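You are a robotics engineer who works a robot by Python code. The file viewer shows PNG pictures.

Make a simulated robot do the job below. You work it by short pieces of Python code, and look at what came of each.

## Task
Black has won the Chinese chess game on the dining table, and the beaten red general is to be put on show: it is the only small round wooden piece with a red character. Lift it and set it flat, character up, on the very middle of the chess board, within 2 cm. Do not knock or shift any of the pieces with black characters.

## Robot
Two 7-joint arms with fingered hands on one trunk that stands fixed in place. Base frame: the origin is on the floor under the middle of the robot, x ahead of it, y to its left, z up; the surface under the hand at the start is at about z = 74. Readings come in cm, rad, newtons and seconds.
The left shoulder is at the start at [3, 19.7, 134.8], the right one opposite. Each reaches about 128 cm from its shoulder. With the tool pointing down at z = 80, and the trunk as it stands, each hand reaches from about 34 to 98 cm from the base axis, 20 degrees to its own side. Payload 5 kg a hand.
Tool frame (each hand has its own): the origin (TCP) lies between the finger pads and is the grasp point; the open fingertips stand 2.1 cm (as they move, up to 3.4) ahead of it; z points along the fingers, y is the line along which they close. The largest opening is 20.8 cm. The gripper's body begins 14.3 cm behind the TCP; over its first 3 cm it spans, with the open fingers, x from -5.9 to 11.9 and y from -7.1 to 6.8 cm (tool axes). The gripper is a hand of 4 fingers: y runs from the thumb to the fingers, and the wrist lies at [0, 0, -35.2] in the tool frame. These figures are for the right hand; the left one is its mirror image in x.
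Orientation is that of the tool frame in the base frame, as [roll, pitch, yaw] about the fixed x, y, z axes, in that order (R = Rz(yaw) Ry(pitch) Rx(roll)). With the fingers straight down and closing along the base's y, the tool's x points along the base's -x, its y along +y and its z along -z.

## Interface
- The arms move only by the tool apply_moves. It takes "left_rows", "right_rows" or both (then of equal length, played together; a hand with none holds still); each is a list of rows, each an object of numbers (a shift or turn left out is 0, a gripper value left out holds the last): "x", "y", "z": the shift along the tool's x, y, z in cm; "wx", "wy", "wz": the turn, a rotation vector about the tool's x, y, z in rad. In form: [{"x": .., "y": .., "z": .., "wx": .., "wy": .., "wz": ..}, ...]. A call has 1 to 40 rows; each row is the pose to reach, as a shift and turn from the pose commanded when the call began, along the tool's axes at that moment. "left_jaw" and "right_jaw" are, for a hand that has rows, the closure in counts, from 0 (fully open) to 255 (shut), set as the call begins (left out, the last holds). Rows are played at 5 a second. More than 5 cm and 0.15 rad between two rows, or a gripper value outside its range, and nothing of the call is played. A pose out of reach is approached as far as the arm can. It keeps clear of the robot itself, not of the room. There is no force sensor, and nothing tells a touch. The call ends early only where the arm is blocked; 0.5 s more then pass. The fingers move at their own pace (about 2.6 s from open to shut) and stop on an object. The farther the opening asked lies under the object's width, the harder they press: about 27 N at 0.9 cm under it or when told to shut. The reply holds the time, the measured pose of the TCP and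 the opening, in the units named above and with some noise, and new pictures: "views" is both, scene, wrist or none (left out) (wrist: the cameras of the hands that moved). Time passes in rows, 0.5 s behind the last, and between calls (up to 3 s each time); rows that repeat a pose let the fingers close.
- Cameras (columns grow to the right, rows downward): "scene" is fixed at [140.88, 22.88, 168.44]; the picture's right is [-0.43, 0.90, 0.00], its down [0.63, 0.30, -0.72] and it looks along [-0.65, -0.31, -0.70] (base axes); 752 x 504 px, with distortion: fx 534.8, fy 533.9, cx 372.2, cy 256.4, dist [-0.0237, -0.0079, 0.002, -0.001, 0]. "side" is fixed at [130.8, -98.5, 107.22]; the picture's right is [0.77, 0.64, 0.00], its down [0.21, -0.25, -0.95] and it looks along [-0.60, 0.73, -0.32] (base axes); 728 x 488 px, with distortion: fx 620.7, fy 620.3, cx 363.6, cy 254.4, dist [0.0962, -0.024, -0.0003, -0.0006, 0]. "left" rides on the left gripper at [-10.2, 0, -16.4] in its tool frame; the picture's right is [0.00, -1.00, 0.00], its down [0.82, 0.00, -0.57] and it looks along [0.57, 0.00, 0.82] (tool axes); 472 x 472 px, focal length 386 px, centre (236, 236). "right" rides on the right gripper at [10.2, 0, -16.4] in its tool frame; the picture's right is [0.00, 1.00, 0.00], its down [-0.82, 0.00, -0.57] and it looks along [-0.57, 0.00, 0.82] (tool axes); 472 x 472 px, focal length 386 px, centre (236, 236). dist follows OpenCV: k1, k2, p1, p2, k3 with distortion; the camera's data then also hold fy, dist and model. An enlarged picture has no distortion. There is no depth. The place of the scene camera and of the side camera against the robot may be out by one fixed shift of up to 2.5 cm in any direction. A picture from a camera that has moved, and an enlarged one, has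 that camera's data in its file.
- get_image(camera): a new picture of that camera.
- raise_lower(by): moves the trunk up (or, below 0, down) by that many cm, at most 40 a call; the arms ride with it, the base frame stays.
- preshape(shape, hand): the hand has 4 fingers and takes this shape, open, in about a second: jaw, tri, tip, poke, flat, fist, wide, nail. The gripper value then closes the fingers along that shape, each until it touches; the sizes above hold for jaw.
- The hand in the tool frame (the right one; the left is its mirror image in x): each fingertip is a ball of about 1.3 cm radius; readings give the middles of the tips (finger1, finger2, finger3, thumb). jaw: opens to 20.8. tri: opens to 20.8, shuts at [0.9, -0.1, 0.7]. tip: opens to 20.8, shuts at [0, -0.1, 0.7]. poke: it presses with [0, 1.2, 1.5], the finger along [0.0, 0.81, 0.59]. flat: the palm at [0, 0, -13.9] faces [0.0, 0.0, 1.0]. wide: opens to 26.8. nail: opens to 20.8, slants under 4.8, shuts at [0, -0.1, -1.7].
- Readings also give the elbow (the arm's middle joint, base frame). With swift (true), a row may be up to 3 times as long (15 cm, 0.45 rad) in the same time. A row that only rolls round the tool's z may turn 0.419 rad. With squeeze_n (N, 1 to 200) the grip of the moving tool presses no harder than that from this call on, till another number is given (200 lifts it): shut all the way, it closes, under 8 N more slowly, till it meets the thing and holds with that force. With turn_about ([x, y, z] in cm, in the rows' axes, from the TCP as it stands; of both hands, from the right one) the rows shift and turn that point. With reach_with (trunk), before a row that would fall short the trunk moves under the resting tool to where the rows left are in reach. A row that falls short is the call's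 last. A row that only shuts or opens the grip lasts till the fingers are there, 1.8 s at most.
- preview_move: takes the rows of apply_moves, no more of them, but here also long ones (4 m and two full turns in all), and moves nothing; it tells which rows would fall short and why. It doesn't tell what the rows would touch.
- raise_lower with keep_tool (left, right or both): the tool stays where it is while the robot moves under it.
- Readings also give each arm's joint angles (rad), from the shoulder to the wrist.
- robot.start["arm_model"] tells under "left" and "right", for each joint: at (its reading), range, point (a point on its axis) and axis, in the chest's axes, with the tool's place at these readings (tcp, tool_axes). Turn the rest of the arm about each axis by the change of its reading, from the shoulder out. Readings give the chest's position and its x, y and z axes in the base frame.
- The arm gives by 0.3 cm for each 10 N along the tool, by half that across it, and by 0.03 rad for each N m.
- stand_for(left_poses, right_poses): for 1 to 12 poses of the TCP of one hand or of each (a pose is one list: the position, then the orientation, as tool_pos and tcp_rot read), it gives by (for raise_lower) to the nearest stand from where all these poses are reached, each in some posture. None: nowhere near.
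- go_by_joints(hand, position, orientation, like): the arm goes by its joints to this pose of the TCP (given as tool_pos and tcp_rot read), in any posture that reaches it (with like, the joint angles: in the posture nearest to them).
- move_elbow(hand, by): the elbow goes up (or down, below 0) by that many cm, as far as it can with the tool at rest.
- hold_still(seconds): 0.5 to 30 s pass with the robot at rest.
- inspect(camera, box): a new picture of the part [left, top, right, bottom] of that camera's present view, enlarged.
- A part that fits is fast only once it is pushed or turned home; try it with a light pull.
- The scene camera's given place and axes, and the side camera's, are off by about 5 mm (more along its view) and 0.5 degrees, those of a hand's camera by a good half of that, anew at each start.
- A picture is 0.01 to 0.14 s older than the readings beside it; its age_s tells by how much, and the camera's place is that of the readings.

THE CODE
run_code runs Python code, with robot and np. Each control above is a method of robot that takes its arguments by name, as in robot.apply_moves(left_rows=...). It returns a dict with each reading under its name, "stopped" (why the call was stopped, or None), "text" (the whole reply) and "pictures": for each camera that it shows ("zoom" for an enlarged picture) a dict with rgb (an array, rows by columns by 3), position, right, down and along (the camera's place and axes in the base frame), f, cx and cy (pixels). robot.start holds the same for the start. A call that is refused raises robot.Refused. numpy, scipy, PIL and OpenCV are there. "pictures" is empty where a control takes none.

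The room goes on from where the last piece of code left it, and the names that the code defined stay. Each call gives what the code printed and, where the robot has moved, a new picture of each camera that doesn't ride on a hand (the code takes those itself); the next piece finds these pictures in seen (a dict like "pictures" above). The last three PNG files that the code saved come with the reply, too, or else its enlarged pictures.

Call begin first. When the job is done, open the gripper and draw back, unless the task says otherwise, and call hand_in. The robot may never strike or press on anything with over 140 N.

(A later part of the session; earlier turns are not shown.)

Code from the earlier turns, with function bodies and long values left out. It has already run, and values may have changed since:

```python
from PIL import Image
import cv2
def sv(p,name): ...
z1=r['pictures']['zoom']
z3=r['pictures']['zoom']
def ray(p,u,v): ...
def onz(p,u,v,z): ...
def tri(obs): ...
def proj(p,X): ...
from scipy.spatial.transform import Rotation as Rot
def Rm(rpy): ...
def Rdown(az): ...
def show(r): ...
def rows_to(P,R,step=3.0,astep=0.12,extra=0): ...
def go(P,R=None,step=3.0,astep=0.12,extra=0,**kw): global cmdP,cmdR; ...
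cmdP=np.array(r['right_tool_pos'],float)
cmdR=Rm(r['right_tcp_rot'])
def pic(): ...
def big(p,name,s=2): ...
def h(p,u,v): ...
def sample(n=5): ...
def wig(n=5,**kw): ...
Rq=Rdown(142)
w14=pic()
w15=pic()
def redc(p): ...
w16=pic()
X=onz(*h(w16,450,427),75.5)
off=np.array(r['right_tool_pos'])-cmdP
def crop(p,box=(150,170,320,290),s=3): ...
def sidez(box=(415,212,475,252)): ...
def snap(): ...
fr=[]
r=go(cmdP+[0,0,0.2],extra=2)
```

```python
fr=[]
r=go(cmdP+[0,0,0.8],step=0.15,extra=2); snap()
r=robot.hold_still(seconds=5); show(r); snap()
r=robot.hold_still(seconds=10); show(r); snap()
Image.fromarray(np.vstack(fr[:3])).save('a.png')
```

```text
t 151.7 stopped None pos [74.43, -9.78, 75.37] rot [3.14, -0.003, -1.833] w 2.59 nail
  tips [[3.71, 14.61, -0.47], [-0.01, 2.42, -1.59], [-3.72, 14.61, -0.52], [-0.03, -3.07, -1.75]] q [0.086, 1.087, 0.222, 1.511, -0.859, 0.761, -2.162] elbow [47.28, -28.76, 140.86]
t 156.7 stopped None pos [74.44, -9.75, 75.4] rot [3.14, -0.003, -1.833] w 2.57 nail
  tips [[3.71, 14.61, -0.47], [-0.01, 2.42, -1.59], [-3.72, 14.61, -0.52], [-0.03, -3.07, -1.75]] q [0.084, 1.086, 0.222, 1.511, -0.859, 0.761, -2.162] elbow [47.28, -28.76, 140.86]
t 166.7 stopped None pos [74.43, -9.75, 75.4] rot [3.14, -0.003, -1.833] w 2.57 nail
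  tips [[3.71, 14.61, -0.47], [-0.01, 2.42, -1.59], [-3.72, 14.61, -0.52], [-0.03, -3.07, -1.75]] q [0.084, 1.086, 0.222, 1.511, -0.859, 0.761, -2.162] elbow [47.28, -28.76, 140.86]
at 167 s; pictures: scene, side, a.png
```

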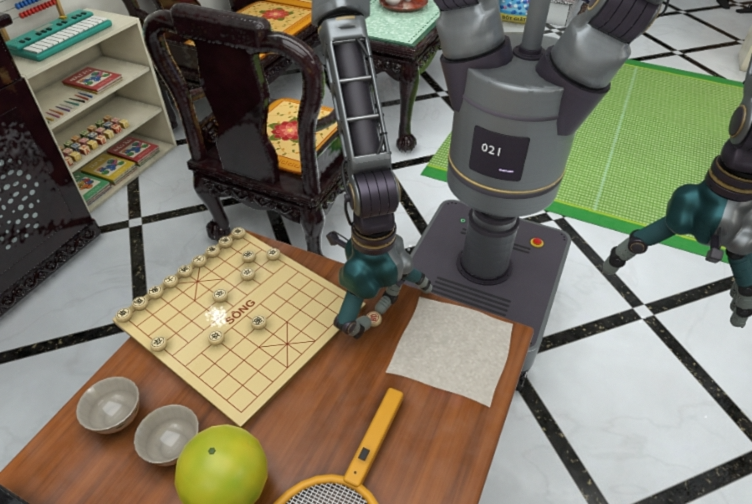

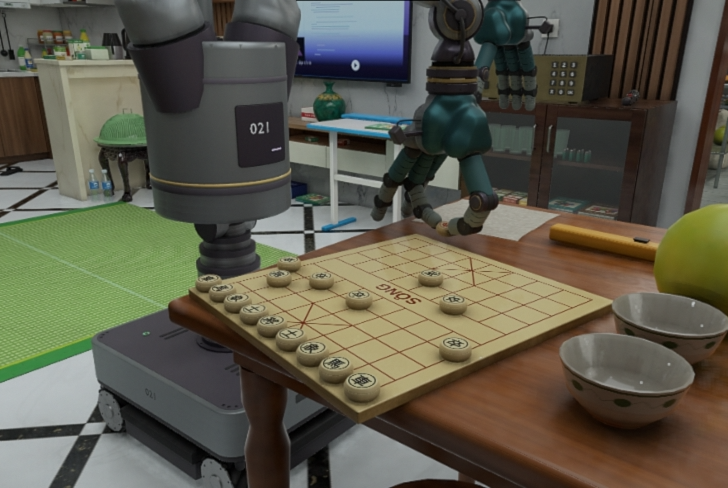

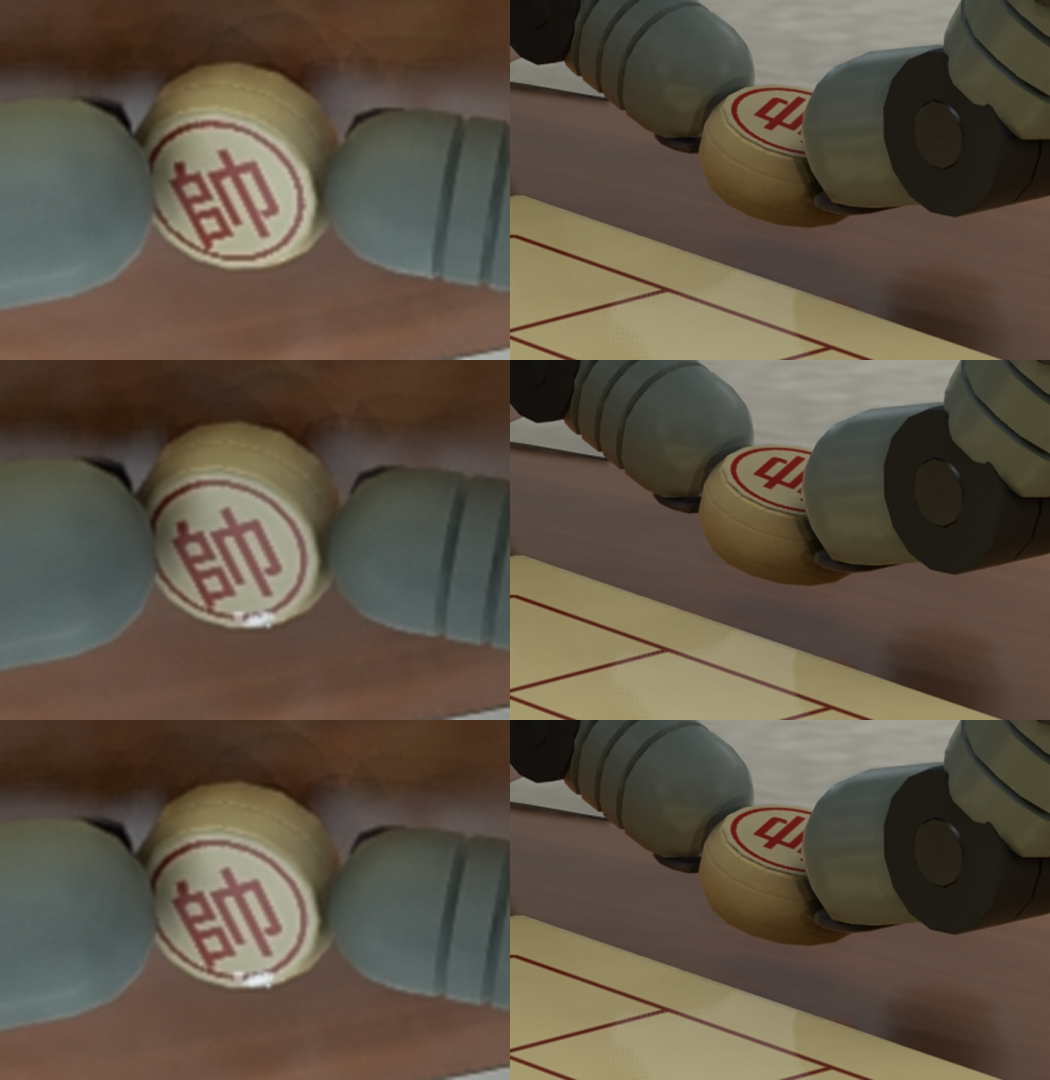

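```python
C=np.array([84.7,-38.0]); ea=np.array([np.cos(np.radians(-12.8)),np.sin(np.radians(-12.8))]); ec=np.array([-ea[1],ea[0]])
def B(a,c,z): return np.r_[C+a*ea+c*ec,z]
def smooth(P,R=None,n=20,extra=1,**kw):
    global cmdP,cmdR
    R=cmdR if R is None else R
    d=cmdR.T@(np.array(P,float)-cmdP); w=Rot.from_matrix(cmdR.T@R).as_rotvec()
    rows=[dict(zip(['x','y','z','wx','wy','wz'],map(float,np.r_[d,w]*(0.5-0.5*np.cos(np.pi*i/n))))) for i in range(1,n+1)]
    r=robot.apply_moves(right_rows=rows+[rows[-1]]*extra,**kw); cmdP=np.array(P,float);cmdR=R; show(r); return r
fr=[]
r=smooth([cmdP[0],cmdP[1],78.0],n=14); fr.append(crop(pic()))
if r['right_grip_width']>2.4:
    r=smooth(B(-11,15,78.0),Rdown(153),n=24); fr.append(crop(pic()))
Image.fromarray(np.hstack(fr)).save('a.png')
w17=pic(); big(w17,'b.png')
```

```text
t 169.8 stopped None pos [74.34, -9.85, 78.21] rot [3.14, -0.003, -1.831] w 2.57 nail
  tips [[3.71, 14.61, -0.47], [-0.01, 2.42, -1.59], [-3.72, 14.61, -0.52], [-0.03, -3.07, -1.75]] q [0.082, 1.045, 0.237, 1.529, -0.843, 0.787, -2.169] elbow [46.42, -29.09, 142.98]
t 174.9 stopped None pos [77.14, -20.96, 78.09] rot [-3.141, 0.002, -2.035] w 2.57 nail
  tips [[3.71, 14.61, -0.47], [-0.01, 2.42, -1.59], [-3.72, 14.61, -0.52], [-0.03, -3.07, -1.75]] q [0.208, 1.021, 0.218, 1.454, -0.782, 0.806, -2.18] elbow [45.5, -34.85, 142.24]
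at 175 s; pictures: scene, side, a.png, b.png
```

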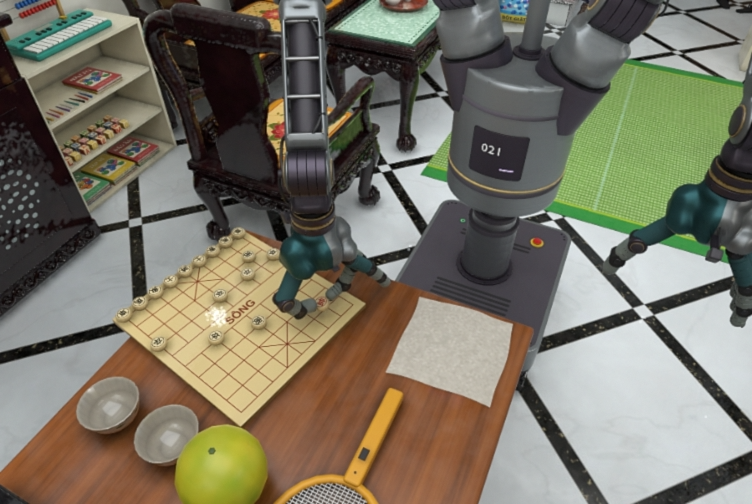

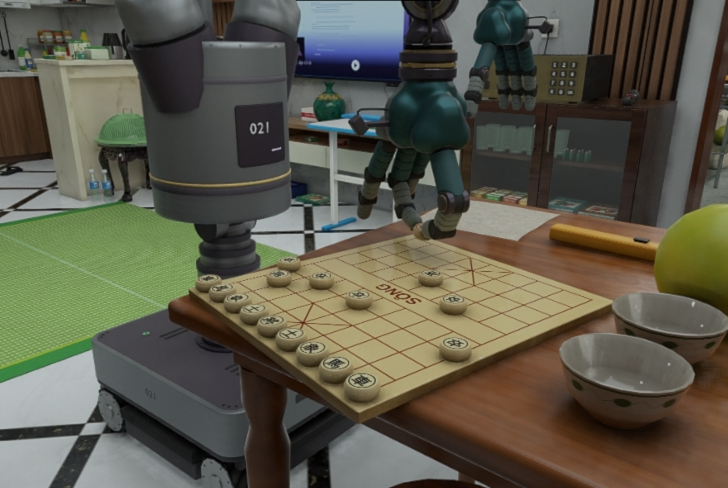

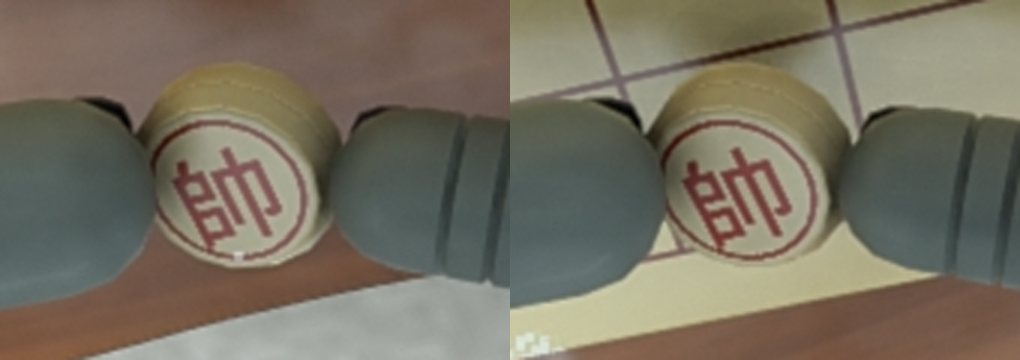

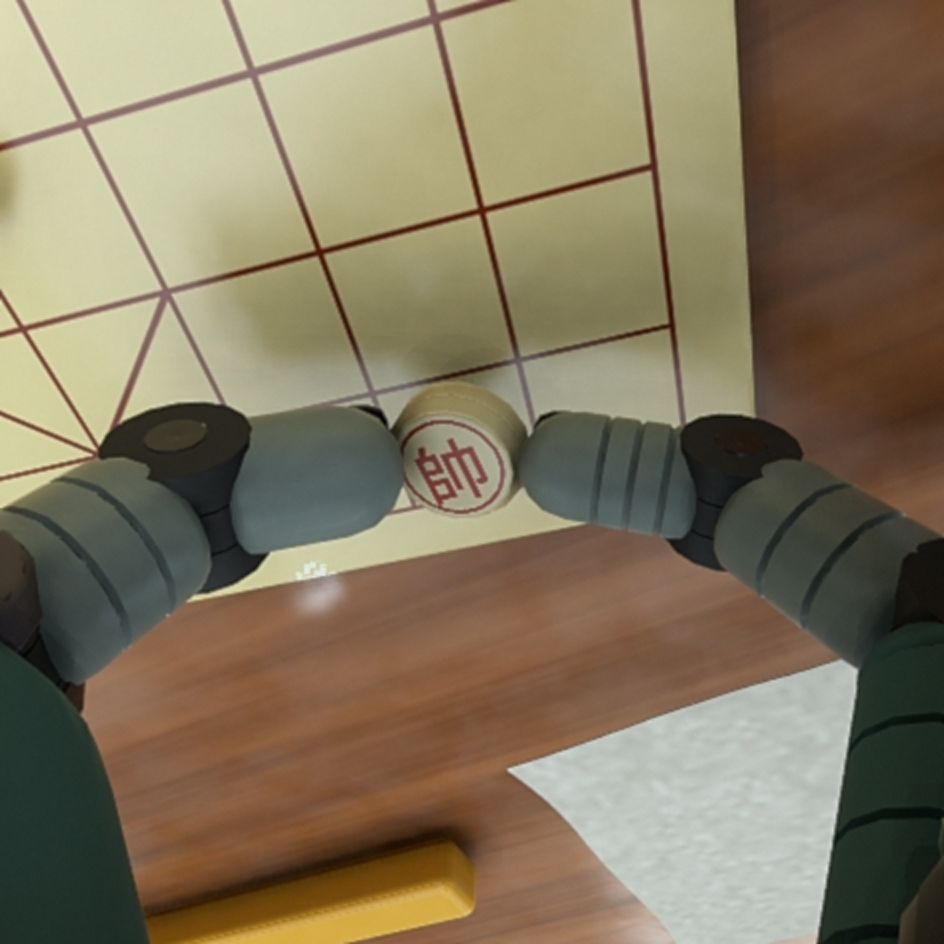

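```python
fr=[]
r=smooth(B(-7,2.5,78.2),Rq,n=24); fr.append(crop(pic()))
if r['right_grip_width']>2.4:
    r=smooth(B(-0.2,0.1,78.2),Rq,n=15,extra=2); fr.append(crop(pic()))
Image.fromarray(np.hstack(fr)).save('a.png')
w18=pic(); big(w18,'b.png')
zs=robot.inspect(camera='side',box=[320,230,500,350])['pictures']['zoom']; sv(zs,'c.png')
print(proj(w18,B(0,0,75.25))*2+0.5)
```

```text
t 180.4 stopped None pos [78.26, -34.04, 78.36] rot [3.14, -0.002, -2.229] w 2.57 nail
  tips [[3.71, 14.61, -0.47], [-0.01, 2.42, -1.59], [-3.72, 14.61, -0.52], [-0.03, -3.07, -1.75]] q [0.351, 0.998, 0.208, 1.358, -0.719, 0.841, -2.225] elbow [43.19, -40.38, 141.07]
t 183.9 stopped None pos [84.46, -37.92, 78.35] rot [-3.137, 0.001, -2.239] w 2.57 nail
  tips [[3.71, 14.61, -0.47], [-0.01, 2.42, -1.59], [-3.72, 14.61, -0.52], [-0.03, -3.07, -1.75]] q [0.368, 1.112, 0.239, 1.075, -0.684, 0.974, -2.351] elbow [44.85, -39.83, 135.92]
[465.32 375.38]
at 184 s; pictures: scene, side, a.png, b.png, c.png
```

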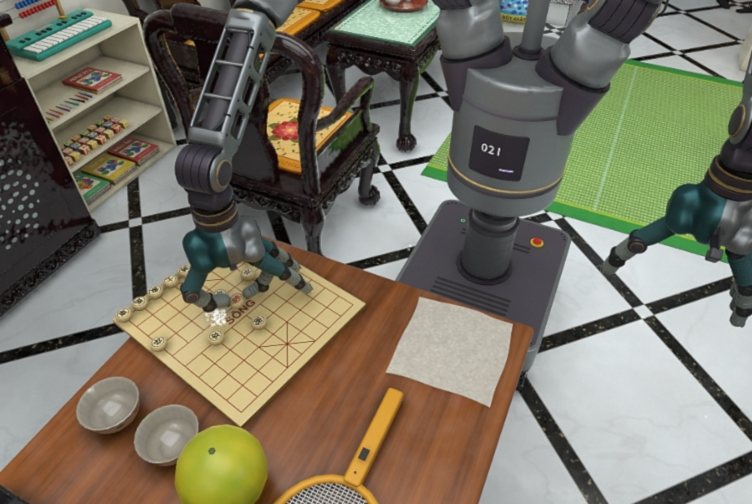

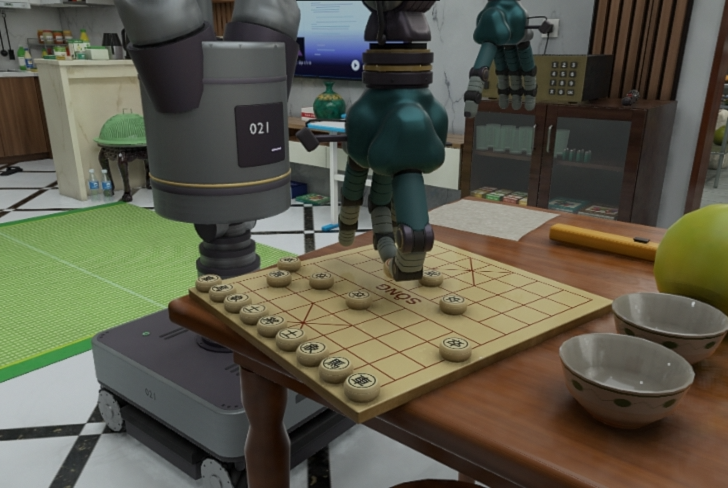

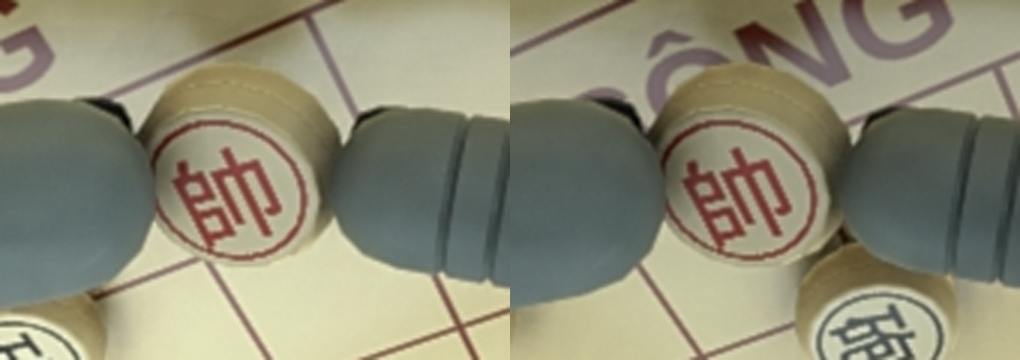

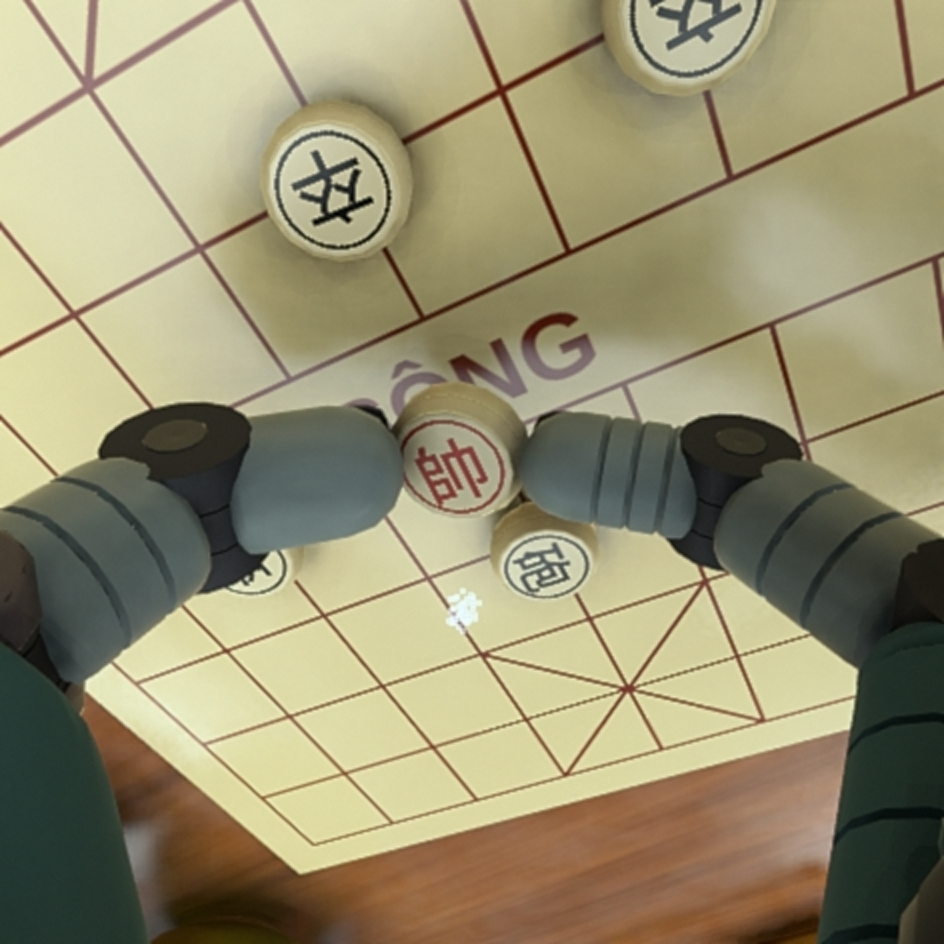

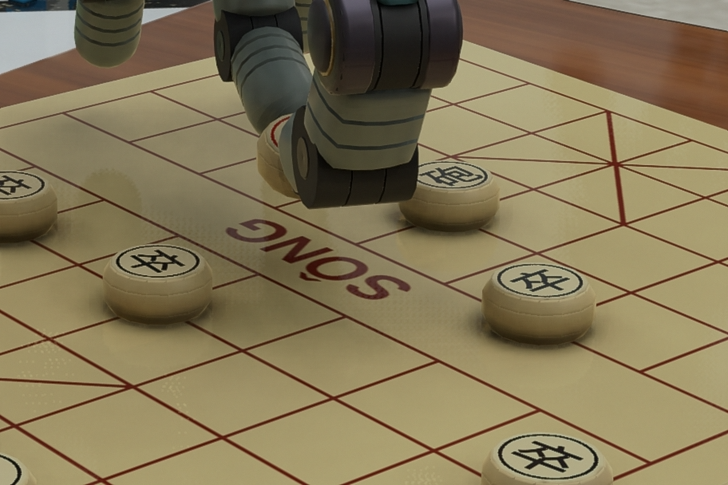

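```python
G=[((0,-.5),(423,317)),((-1,-.5),(568,250)),((1,-.5),(290,380)),((-2,-.5),(731,178)),((-1,.5),(627,385)),((-2,.5),(773,325)),((0,3.5),(628,689)),((1,-2.5),(88,84)),((-1,-1.5),(501,90)),((1,-1.5),(200,248)),((1,2.5),(484,654)),((4,4.5),(314,845))]
from scipy.optimize import least_squares
def res(x):
    e1=np.array([np.cos(x[3]),np.sin(x[3]),0]);e2=np.array([-e1[1],e1[0],0])
    return np.concatenate([proj(w18,x[:3]+4.2*(a*e1+c*e2))*2+0.5-np.array(uv) for (a,c),uv in G])
s=least_squares(res,[84.7,-38,75.25,np.radians(-12.8)]); print(s.x[:3],np.degrees(s.x[3]),np.abs(s.fun).max())
Cb=s.x[:3]
P=np.array(r['right_tool_pos']);R=Rm(r['right_tcp_rot'])
pc3=onz(*h(w18,460,449),P[2]+0.45); print('piece centre',pc3,R.T@(pc3-P))
e1=np.array([np.cos(s.x[3]),np.sin(s.x[3]),0]);e2=np.array([-e1[1],e1[0],0])
for n,(a,c) in dict(pc=(0,-1.5),cannon=(0,1.5),priv=(2,.5),p3=(-2,-1.5),p1=(-4,-1.5)).items():
    print(n,R.T@(Cb+4.2*(a*e1+c*e2)-P))
```

```text
[ 84.91 -38.06  75.46] -12.634665238256753 3.1164403803354617
piece centre [ 84.87 -37.91  78.8 ] [-0.27 -0.32 -0.45]
pc [ 5.52 -3.15  2.9 ]
cannon [-5.84  2.3   2.88]
priv [-5.69 -7.09  2.93]
p3 [9.15 4.42 2.86]
p1 [12.79 11.99  2.82]
at 184 s; pictures: none, as the robot has not moved
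```

```python
Rq2=Rq@Rot.from_rotvec([-0.035,0,0]).as_matrix()
def sidez(box=(365,265,440,315)):
    return cv2.resize(np.array(robot.inspect(camera='side',box=list(box))['pictures']['zoom']['rgb'],dtype=np.uint8),(540,360),interpolation=cv2.INTER_AREA)
fr=[]
r=smooth([cmdP[0]+0.05,cmdP[1]-0.1,76.3],Rq2,n=12,extra=2); snap()
r=go(cmdP-[0,0,0.25],extra=2); snap()
r=go(cmdP-[0,0,0.25],extra=2); snap()
Image.fromarray(np.vstack(fr)).save('a.png')
```

```text
t 186.8 stopped None pos [84.49, -38.02, 76.46] rot [3.111, 0.001, -2.238] w 2.57 nail
  tips [[3.71, 14.61, -0.47], [-0.01, 2.42, -1.59], [-3.72, 14.61, -0.52], [-0.03, -3.07, -1.75]] q [0.379, 1.168, 0.251, 0.998, -0.665, 1.016, -2.391] elbow [45.72, -39.87, 132.95]
t 187.5 stopped None pos [84.45, -37.87, 76.17] rot [3.111, 0.001, -2.238] w 2.57 nail
  tips [[3.71, 14.61, -0.47], [-0.01, 2.42, -1.59], [-3.72, 14.61, -0.52], [-0.03, -3.07, -1.75]] q [0.379, 1.171, 0.251, 0.997, -0.665, 1.014, -2.391] elbow [45.95, -39.8, 132.94]
t 188.2 stopped None pos [84.56, -38.07, 76.07] rot [3.111, 0.001, -2.238] w 2.57 nail
  tips [[3.71, 14.61, -0.47], [-0.01, 2.42, -1.59], [-3.72, 14.61, -0.52], [-0.03, -3.07, -1.75]] q [0.38, 1.175, 0.25, 0.993, -0.667, 1.014, -2.393] elbow [45.97, -39.72, 132.82]
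at 188 s; pictures: scene, side, a.png
```

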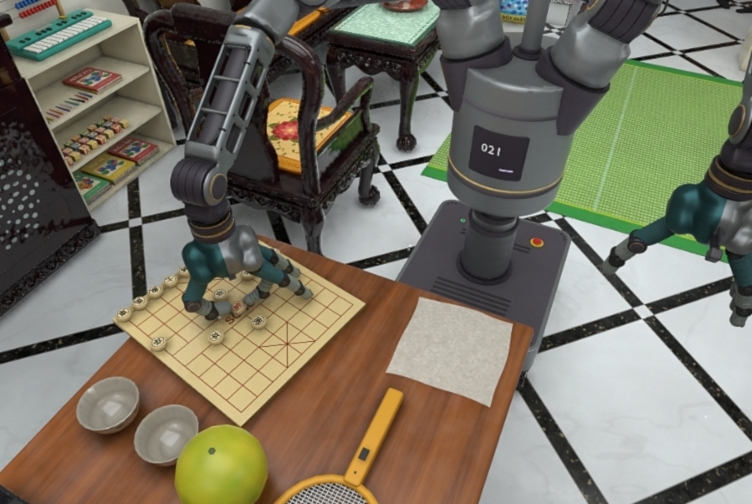

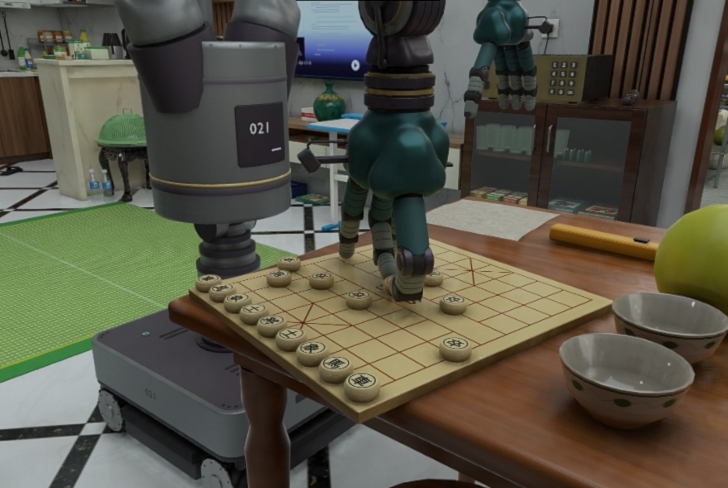

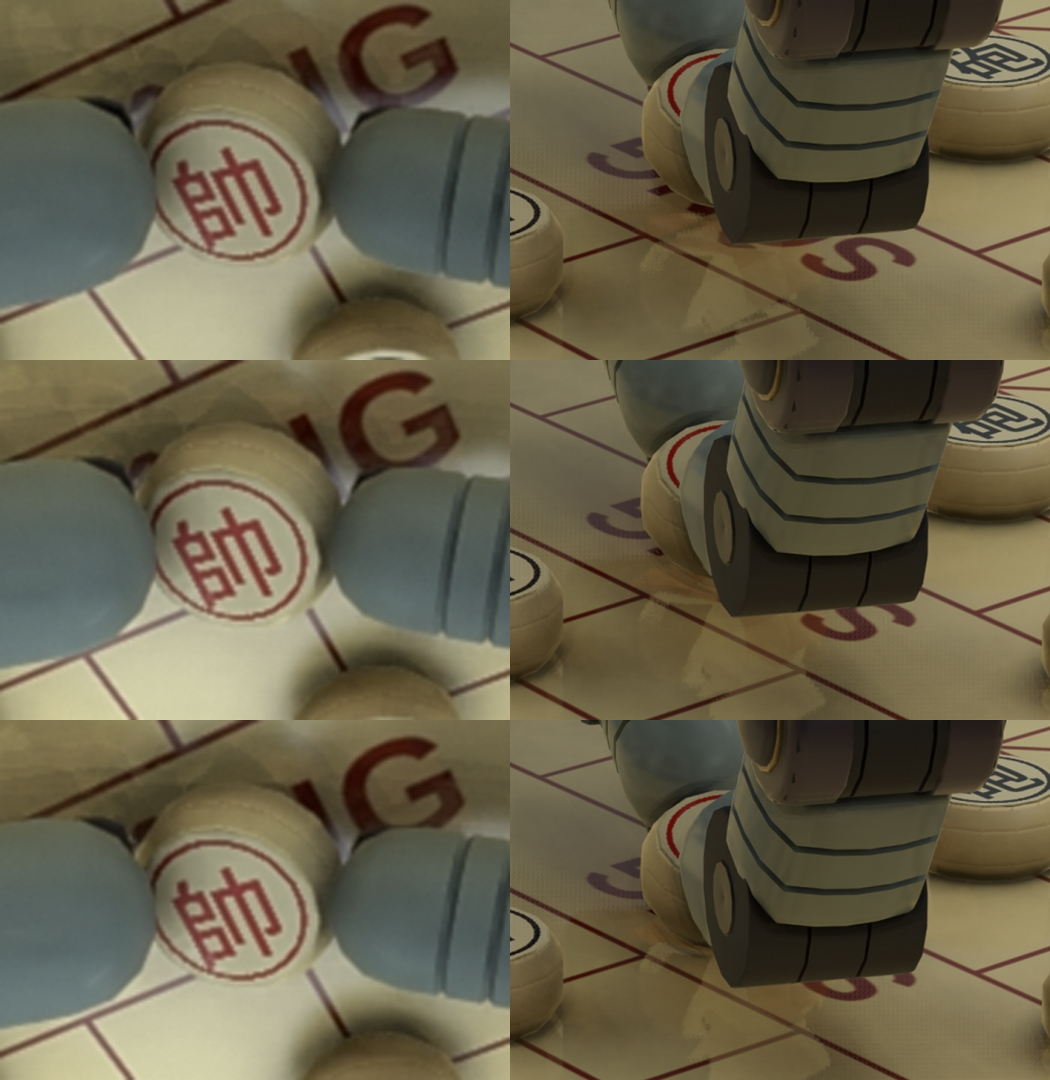

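```python
fr=[]
r=go(cmdP-[0,0,0.2],extra=2); snap()
r=go(cmdP-[0,0,0.2],extra=2); snap()
Image.fromarray(np.vstack(fr)).save('a.png')
sv(robot.inspect(camera='scene',box=[190,270,290,340])['pictures']['zoom'],'b.png')
```

```text
t 188.9 stopped None pos [84.43, -38.08, 75.79] rot [3.111, 0.001, -2.238] w 2.62 nail
  tips [[3.71, 14.61, -0.47], [0.01, 2.54, -1.56], [-3.72, 14.61, -0.52], [-0.01, -3.02, -1.75]] q [0.38, 1.176, 0.25, 0.991, -0.667, 1.011, -2.393] elbow [46.08, -39.83, 132.96]
t 189.6 stopped None pos [84.58, -37.92, 75.66] rot [3.112, 0.002, -2.235] w 2.62 nail
  tips [[3.71, 14.61, -0.47], [0.01, 2.54, -1.56], [-3.72, 14.61, -0.52], [-0.01, -3.02, -1.75]] q [0.38, 1.18, 0.25, 0.99, -0.667, 1.012, -2.395] elbow [45.84, -39.81, 132.78]
at 190 s; pictures: scene, side, a.png, b.png
```

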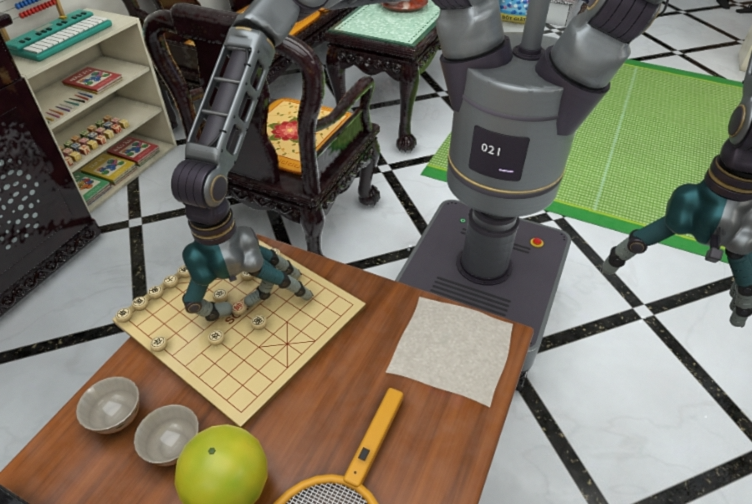

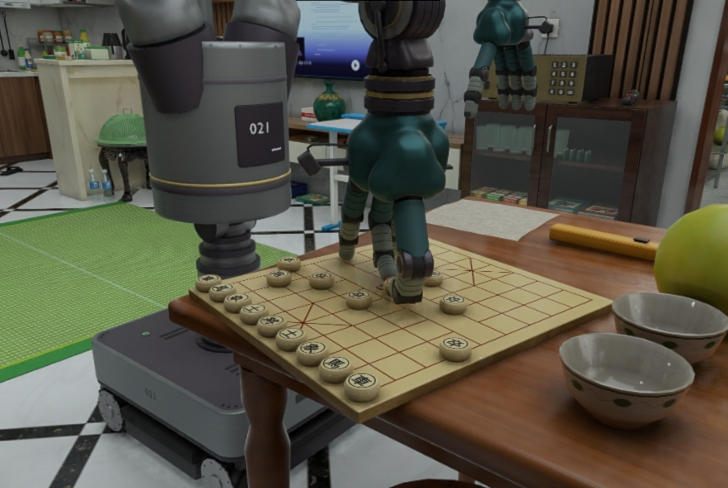

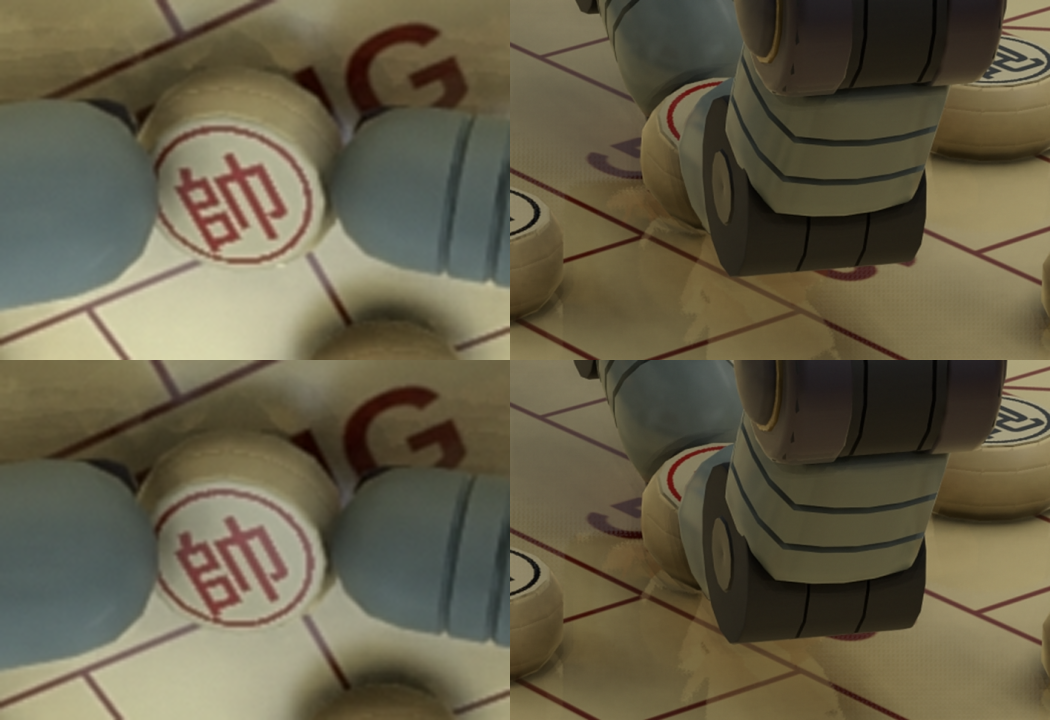

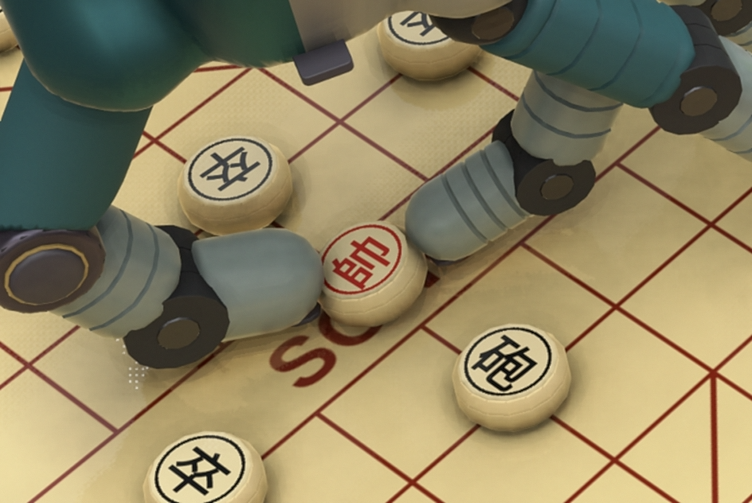

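```python
fr=[]
r=go(cmdP,extra=4,squeeze_n=1.5); 
r=go(cmdP-[0,0,0.2],step=0.1,extra=2); snap()
r=go(cmdP,extra=4,right_jaw=212); snap()
r=go(cmdP,extra=4,right_jaw=199); snap()
Image.fromarray(np.vstack(fr)).save('a.png')
sv(robot.inspect(camera='scene',box=[190,270,290,340])['pictures']['zoom'],'b.png')
```

```text
t 190.9 stopped None pos [84.58, -37.91, 75.62] rot [3.112, 0.001, -2.238] w 2.51 nail
  tips [[3.66, 15.33, -1.18], [0.09, 2.46, -1.46], [-3.62, 15.38, -1.14], [-0.01, -3.02, -1.75]] q [0.38, 1.178, 0.25, 0.993, -0.667, 1.009, -2.393] elbow [45.84, -39.81, 132.78]
t 192.0 stopped None pos [84.49, -38.01, 75.34] rot [3.113, 0.001, -2.238] w 2.51 nail
  tips [[3.69, 15.47, -1.16], [0.09, 2.46, -1.46], [-3.62, 15.58, -1.06], [-0.01, -3.02, -1.75]] q [0.38, 1.183, 0.248, 0.99, -0.668, 1.007, -2.393] elbow [46.11, -39.92, 132.07]
t 194.0 stopped None pos [84.4, -37.89, 75.23] rot [3.112, 0.001, -2.238] w 3.53 nail
  tips [[3.67, 16.43, -1.88], [-0.01, 3.02, -1.49], [-3.71, 16.37, -1.86], [0.01, -3.34, -1.86]] q [0.38, 1.183, 0.248, 0.988, -0.667, 1.007, -2.393] elbow [46.11, -39.92, 132.07]
t 195.7 stopped None pos [84.4, -37.89, 75.23] rot [3.112, 0.001, -2.238] w 4.66 nail
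  tips [[3.67, 16.43, -1.88], [0.02, 3.49, -1.46], [-3.71, 16.37, -1.86], [-0.02, -3.81, -1.86]] q [0.38, 1.183, 0.248, 0.988, -0.667, 1.007, -2.395] elbow [46.11, -39.92, 132.07]
at 196 s; pictures: scene, side, a.png, b.png
```

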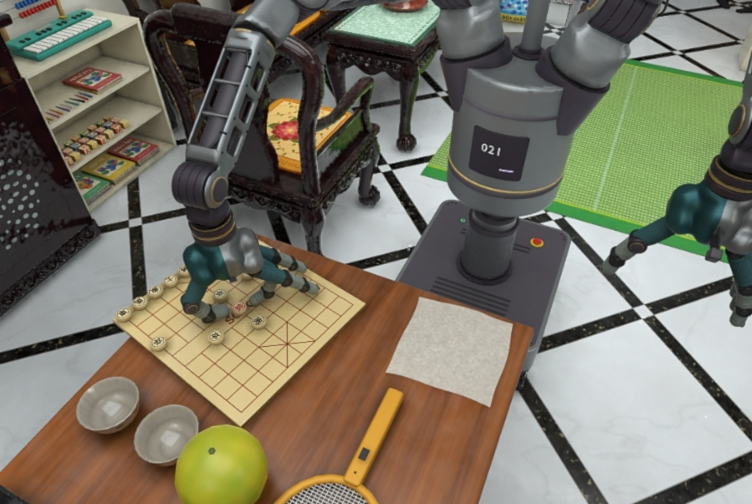

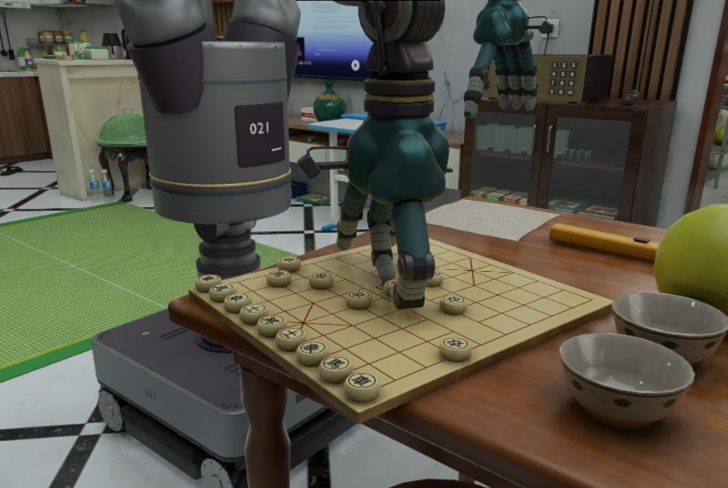

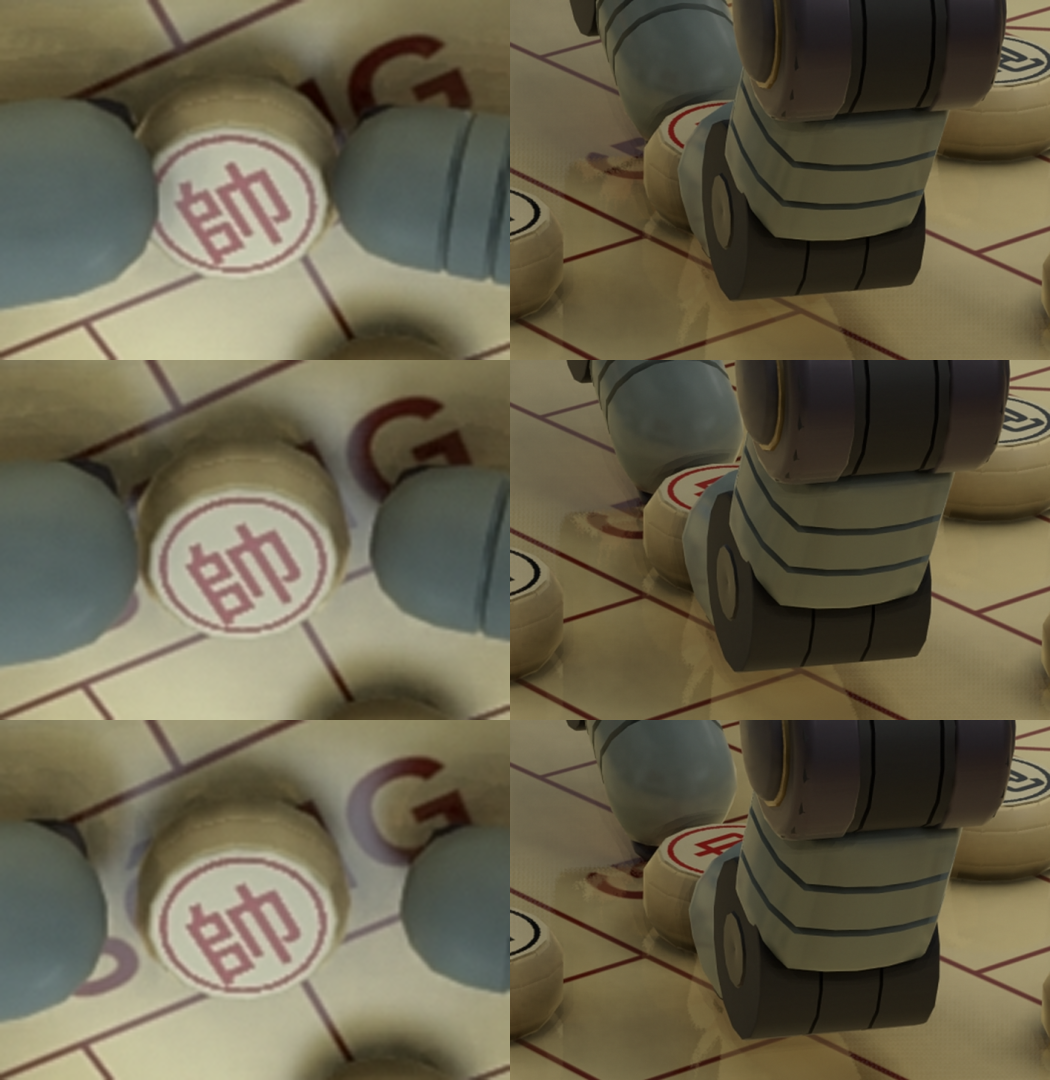

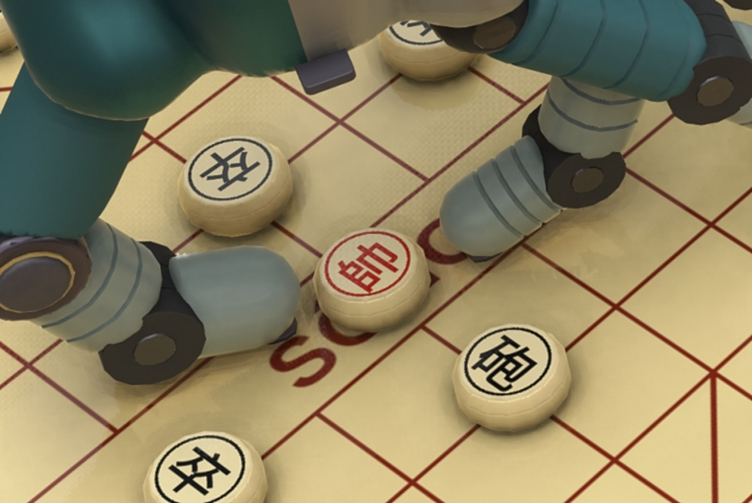

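```python
r=go(cmdP+[0,0,3],step=0.5,extra=1)
r=go([cmdP[0],cmdP[1],90],Rq,step=2,extra=3)
w19=pic(); big(w19,'a.png')
r=go([cmdP[0]-4,cmdP[1],100],step=3)
r=go([64,-42,101],Rdown(100),step=3,extra=2,right_jaw=0)
zf=robot.inspect(camera='scene',box=[100,210,400,440])['pictures']['zoom']; sv(zf,'b.png')
zf3=robot.inspect(camera='side',box=[180,210,630,430])['pictures']['zoom']
def dif(a,b):
    a=cv2.GaussianBlur(np.array(a['rgb']).astype(np.float32),(0,0),1);b=cv2.GaussianBlur(np.array(b['rgb']).astype(np.float32),(0,0),1)
    b*=np.median(a,axis=(0,1))/np.median(b,axis=(0,1))
    return np.clip(np.abs(a-b)*4,0,255).astype(np.uint8)
Image.fromarray(np.vstack([dif(z1,zf)[:,:728],dif(z3,zf3)])).save('c.png')
```

```text
t 197.3 stopped None pos [84.6, -37.94, 78.39] rot [3.113, 0.001, -2.235] w 4.64 nail
  tips [[3.64, 16.41, -1.99], [0.02, 3.49, -1.46], [-3.71, 16.37, -1.86], [-0.02, -3.81, -1.86]] q [0.374, 1.138, 0.253, 1.014, -0.66, 1.03, -2.389] elbow [45.32, -39.71, 134.49]
t 199.5 stopped None pos [84.53, -37.82, 90.18] rot [-3.14, -0.001, -2.235] w 4.64 nail
  tips [[3.64, 16.41, -1.99], [0.02, 3.49, -1.46], [-3.71, 16.37, -1.86], [-0.02, -3.81, -1.86]] q [0.335, 0.97, 0.267, 1.098, -0.641, 1.107, -2.367] elbow [42.96, -39.86, 142.5]
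t 201.3 stopped None pos [80.28, -38.08, 100.39] rot [-3.14, -0.001, -2.235] w 4.64 nail
  tips [[3.64, 16.41, -1.99], [0.02, 3.49, -1.46], [-3.71, 16.37, -1.86], [-0.02, -3.81, -1.86]] q [0.337, 0.778, 0.291, 1.243, -0.607, 1.162, -2.354] elbow [37.91, -40.56, 150.16]
t 204.2 stopped None pos [63.86, -42.1, 101.02] rot [-3.141, 0.003, -2.963] w 20.78 nail
  tips [[3.64, 16.41, -1.99], [0.05, 11.74, 0.88], [-3.71, 16.37, -1.86], [-0.02, -11.99, 0.64]] q [0.38, 0.445, 0.138, 1.756, -0.508, 0.911, -1.7] elbow [26.07, -42.24, 160.44]
at 204 s; pictures: scene, side, a.png, b.png, c.png
```

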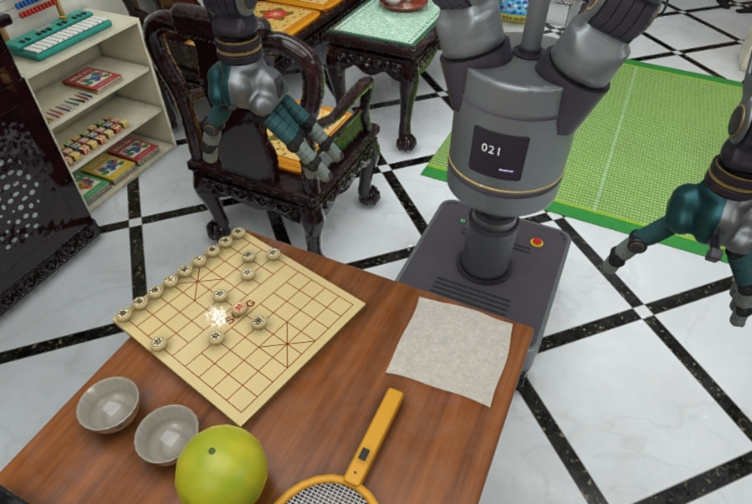

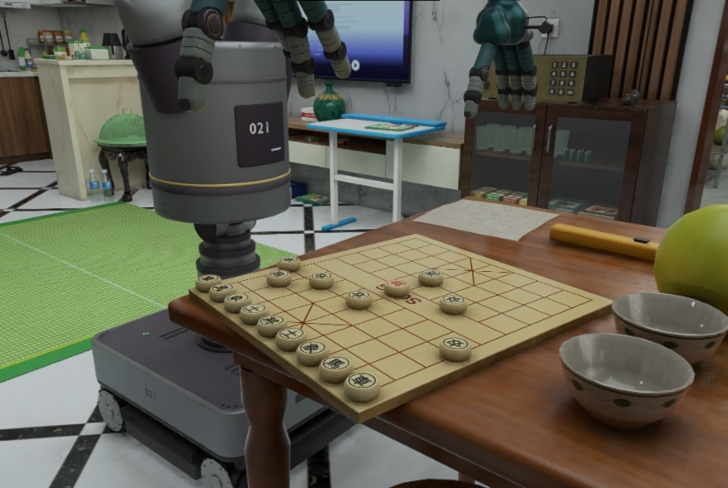

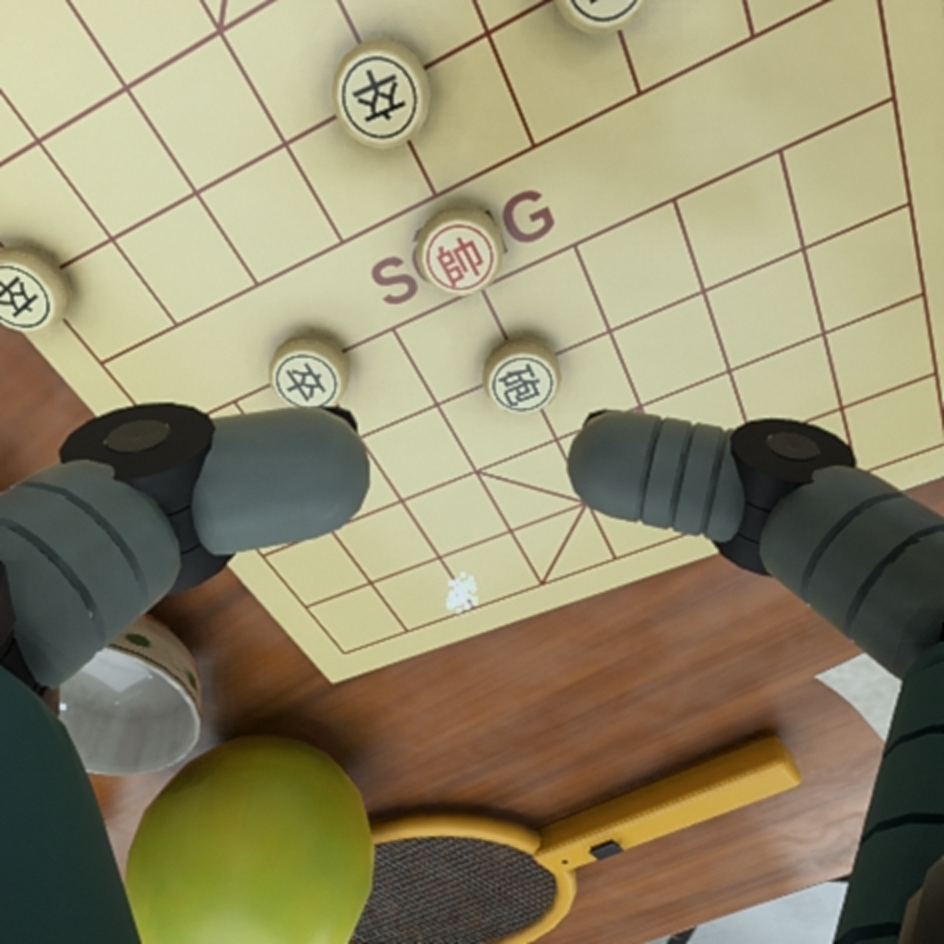

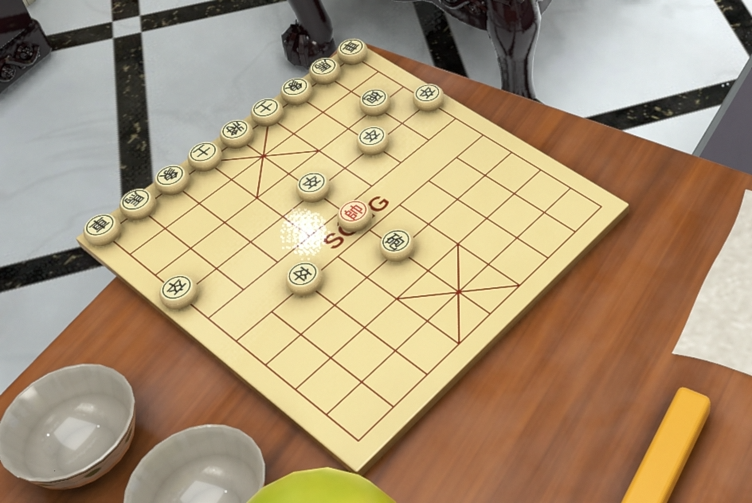

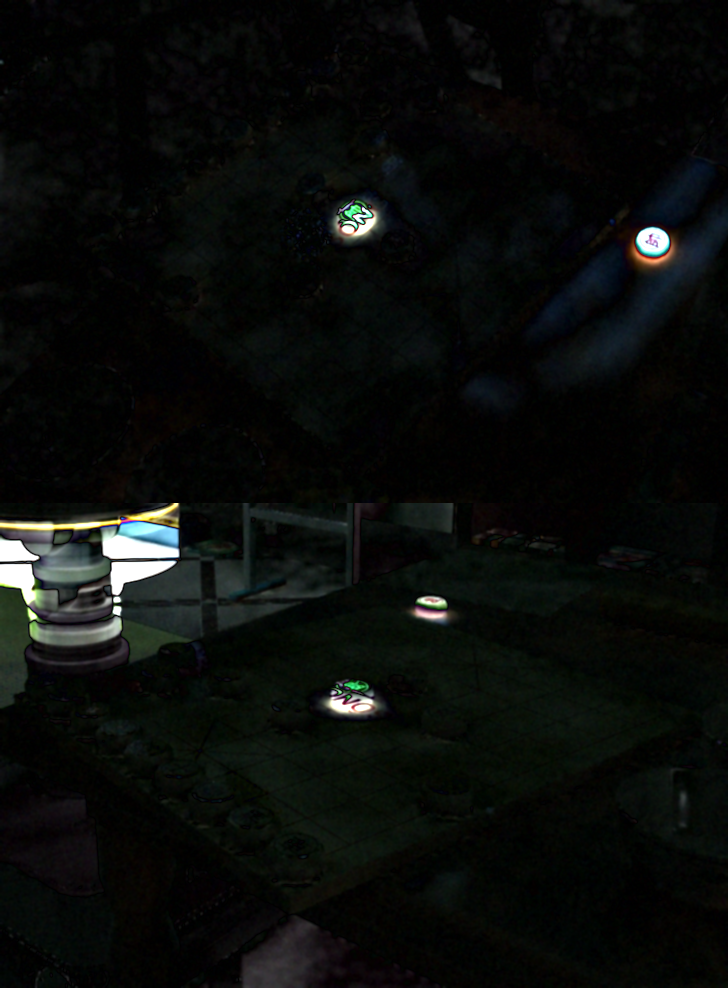

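```python
zb=75.3
mid=(onz(*h(w19,436,194),zb)+onz(*h(w19,483,290),zb))/2
rp=onz(*h(w19,460,257),zb+1.55); print('hand cam',mid,rp,np.linalg.norm((rp-mid)[:2]))
cs=[onz(zf,*uv,76.0) for uv in ((362,42),(77,238),(359,471),(628,204))]
m=np.mean(cs,0); rp=onz(zf,354,211,77.55); print('scene cam',m,rp,np.linalg.norm((rp-m)[:2]))
```

```text
hand cam [ 85.1  -38.09  75.3 ] [ 85.1  -38.07  76.85] 0.01853816503405614
scene cam [ 83.33 -36.95  76.  ] [ 83.43 -37.12  77.55] 0.19554033401309354
at 204 s; pictures: none, as the robot has not moved
```

Request:
hand_in()

```text
Handed in.
```

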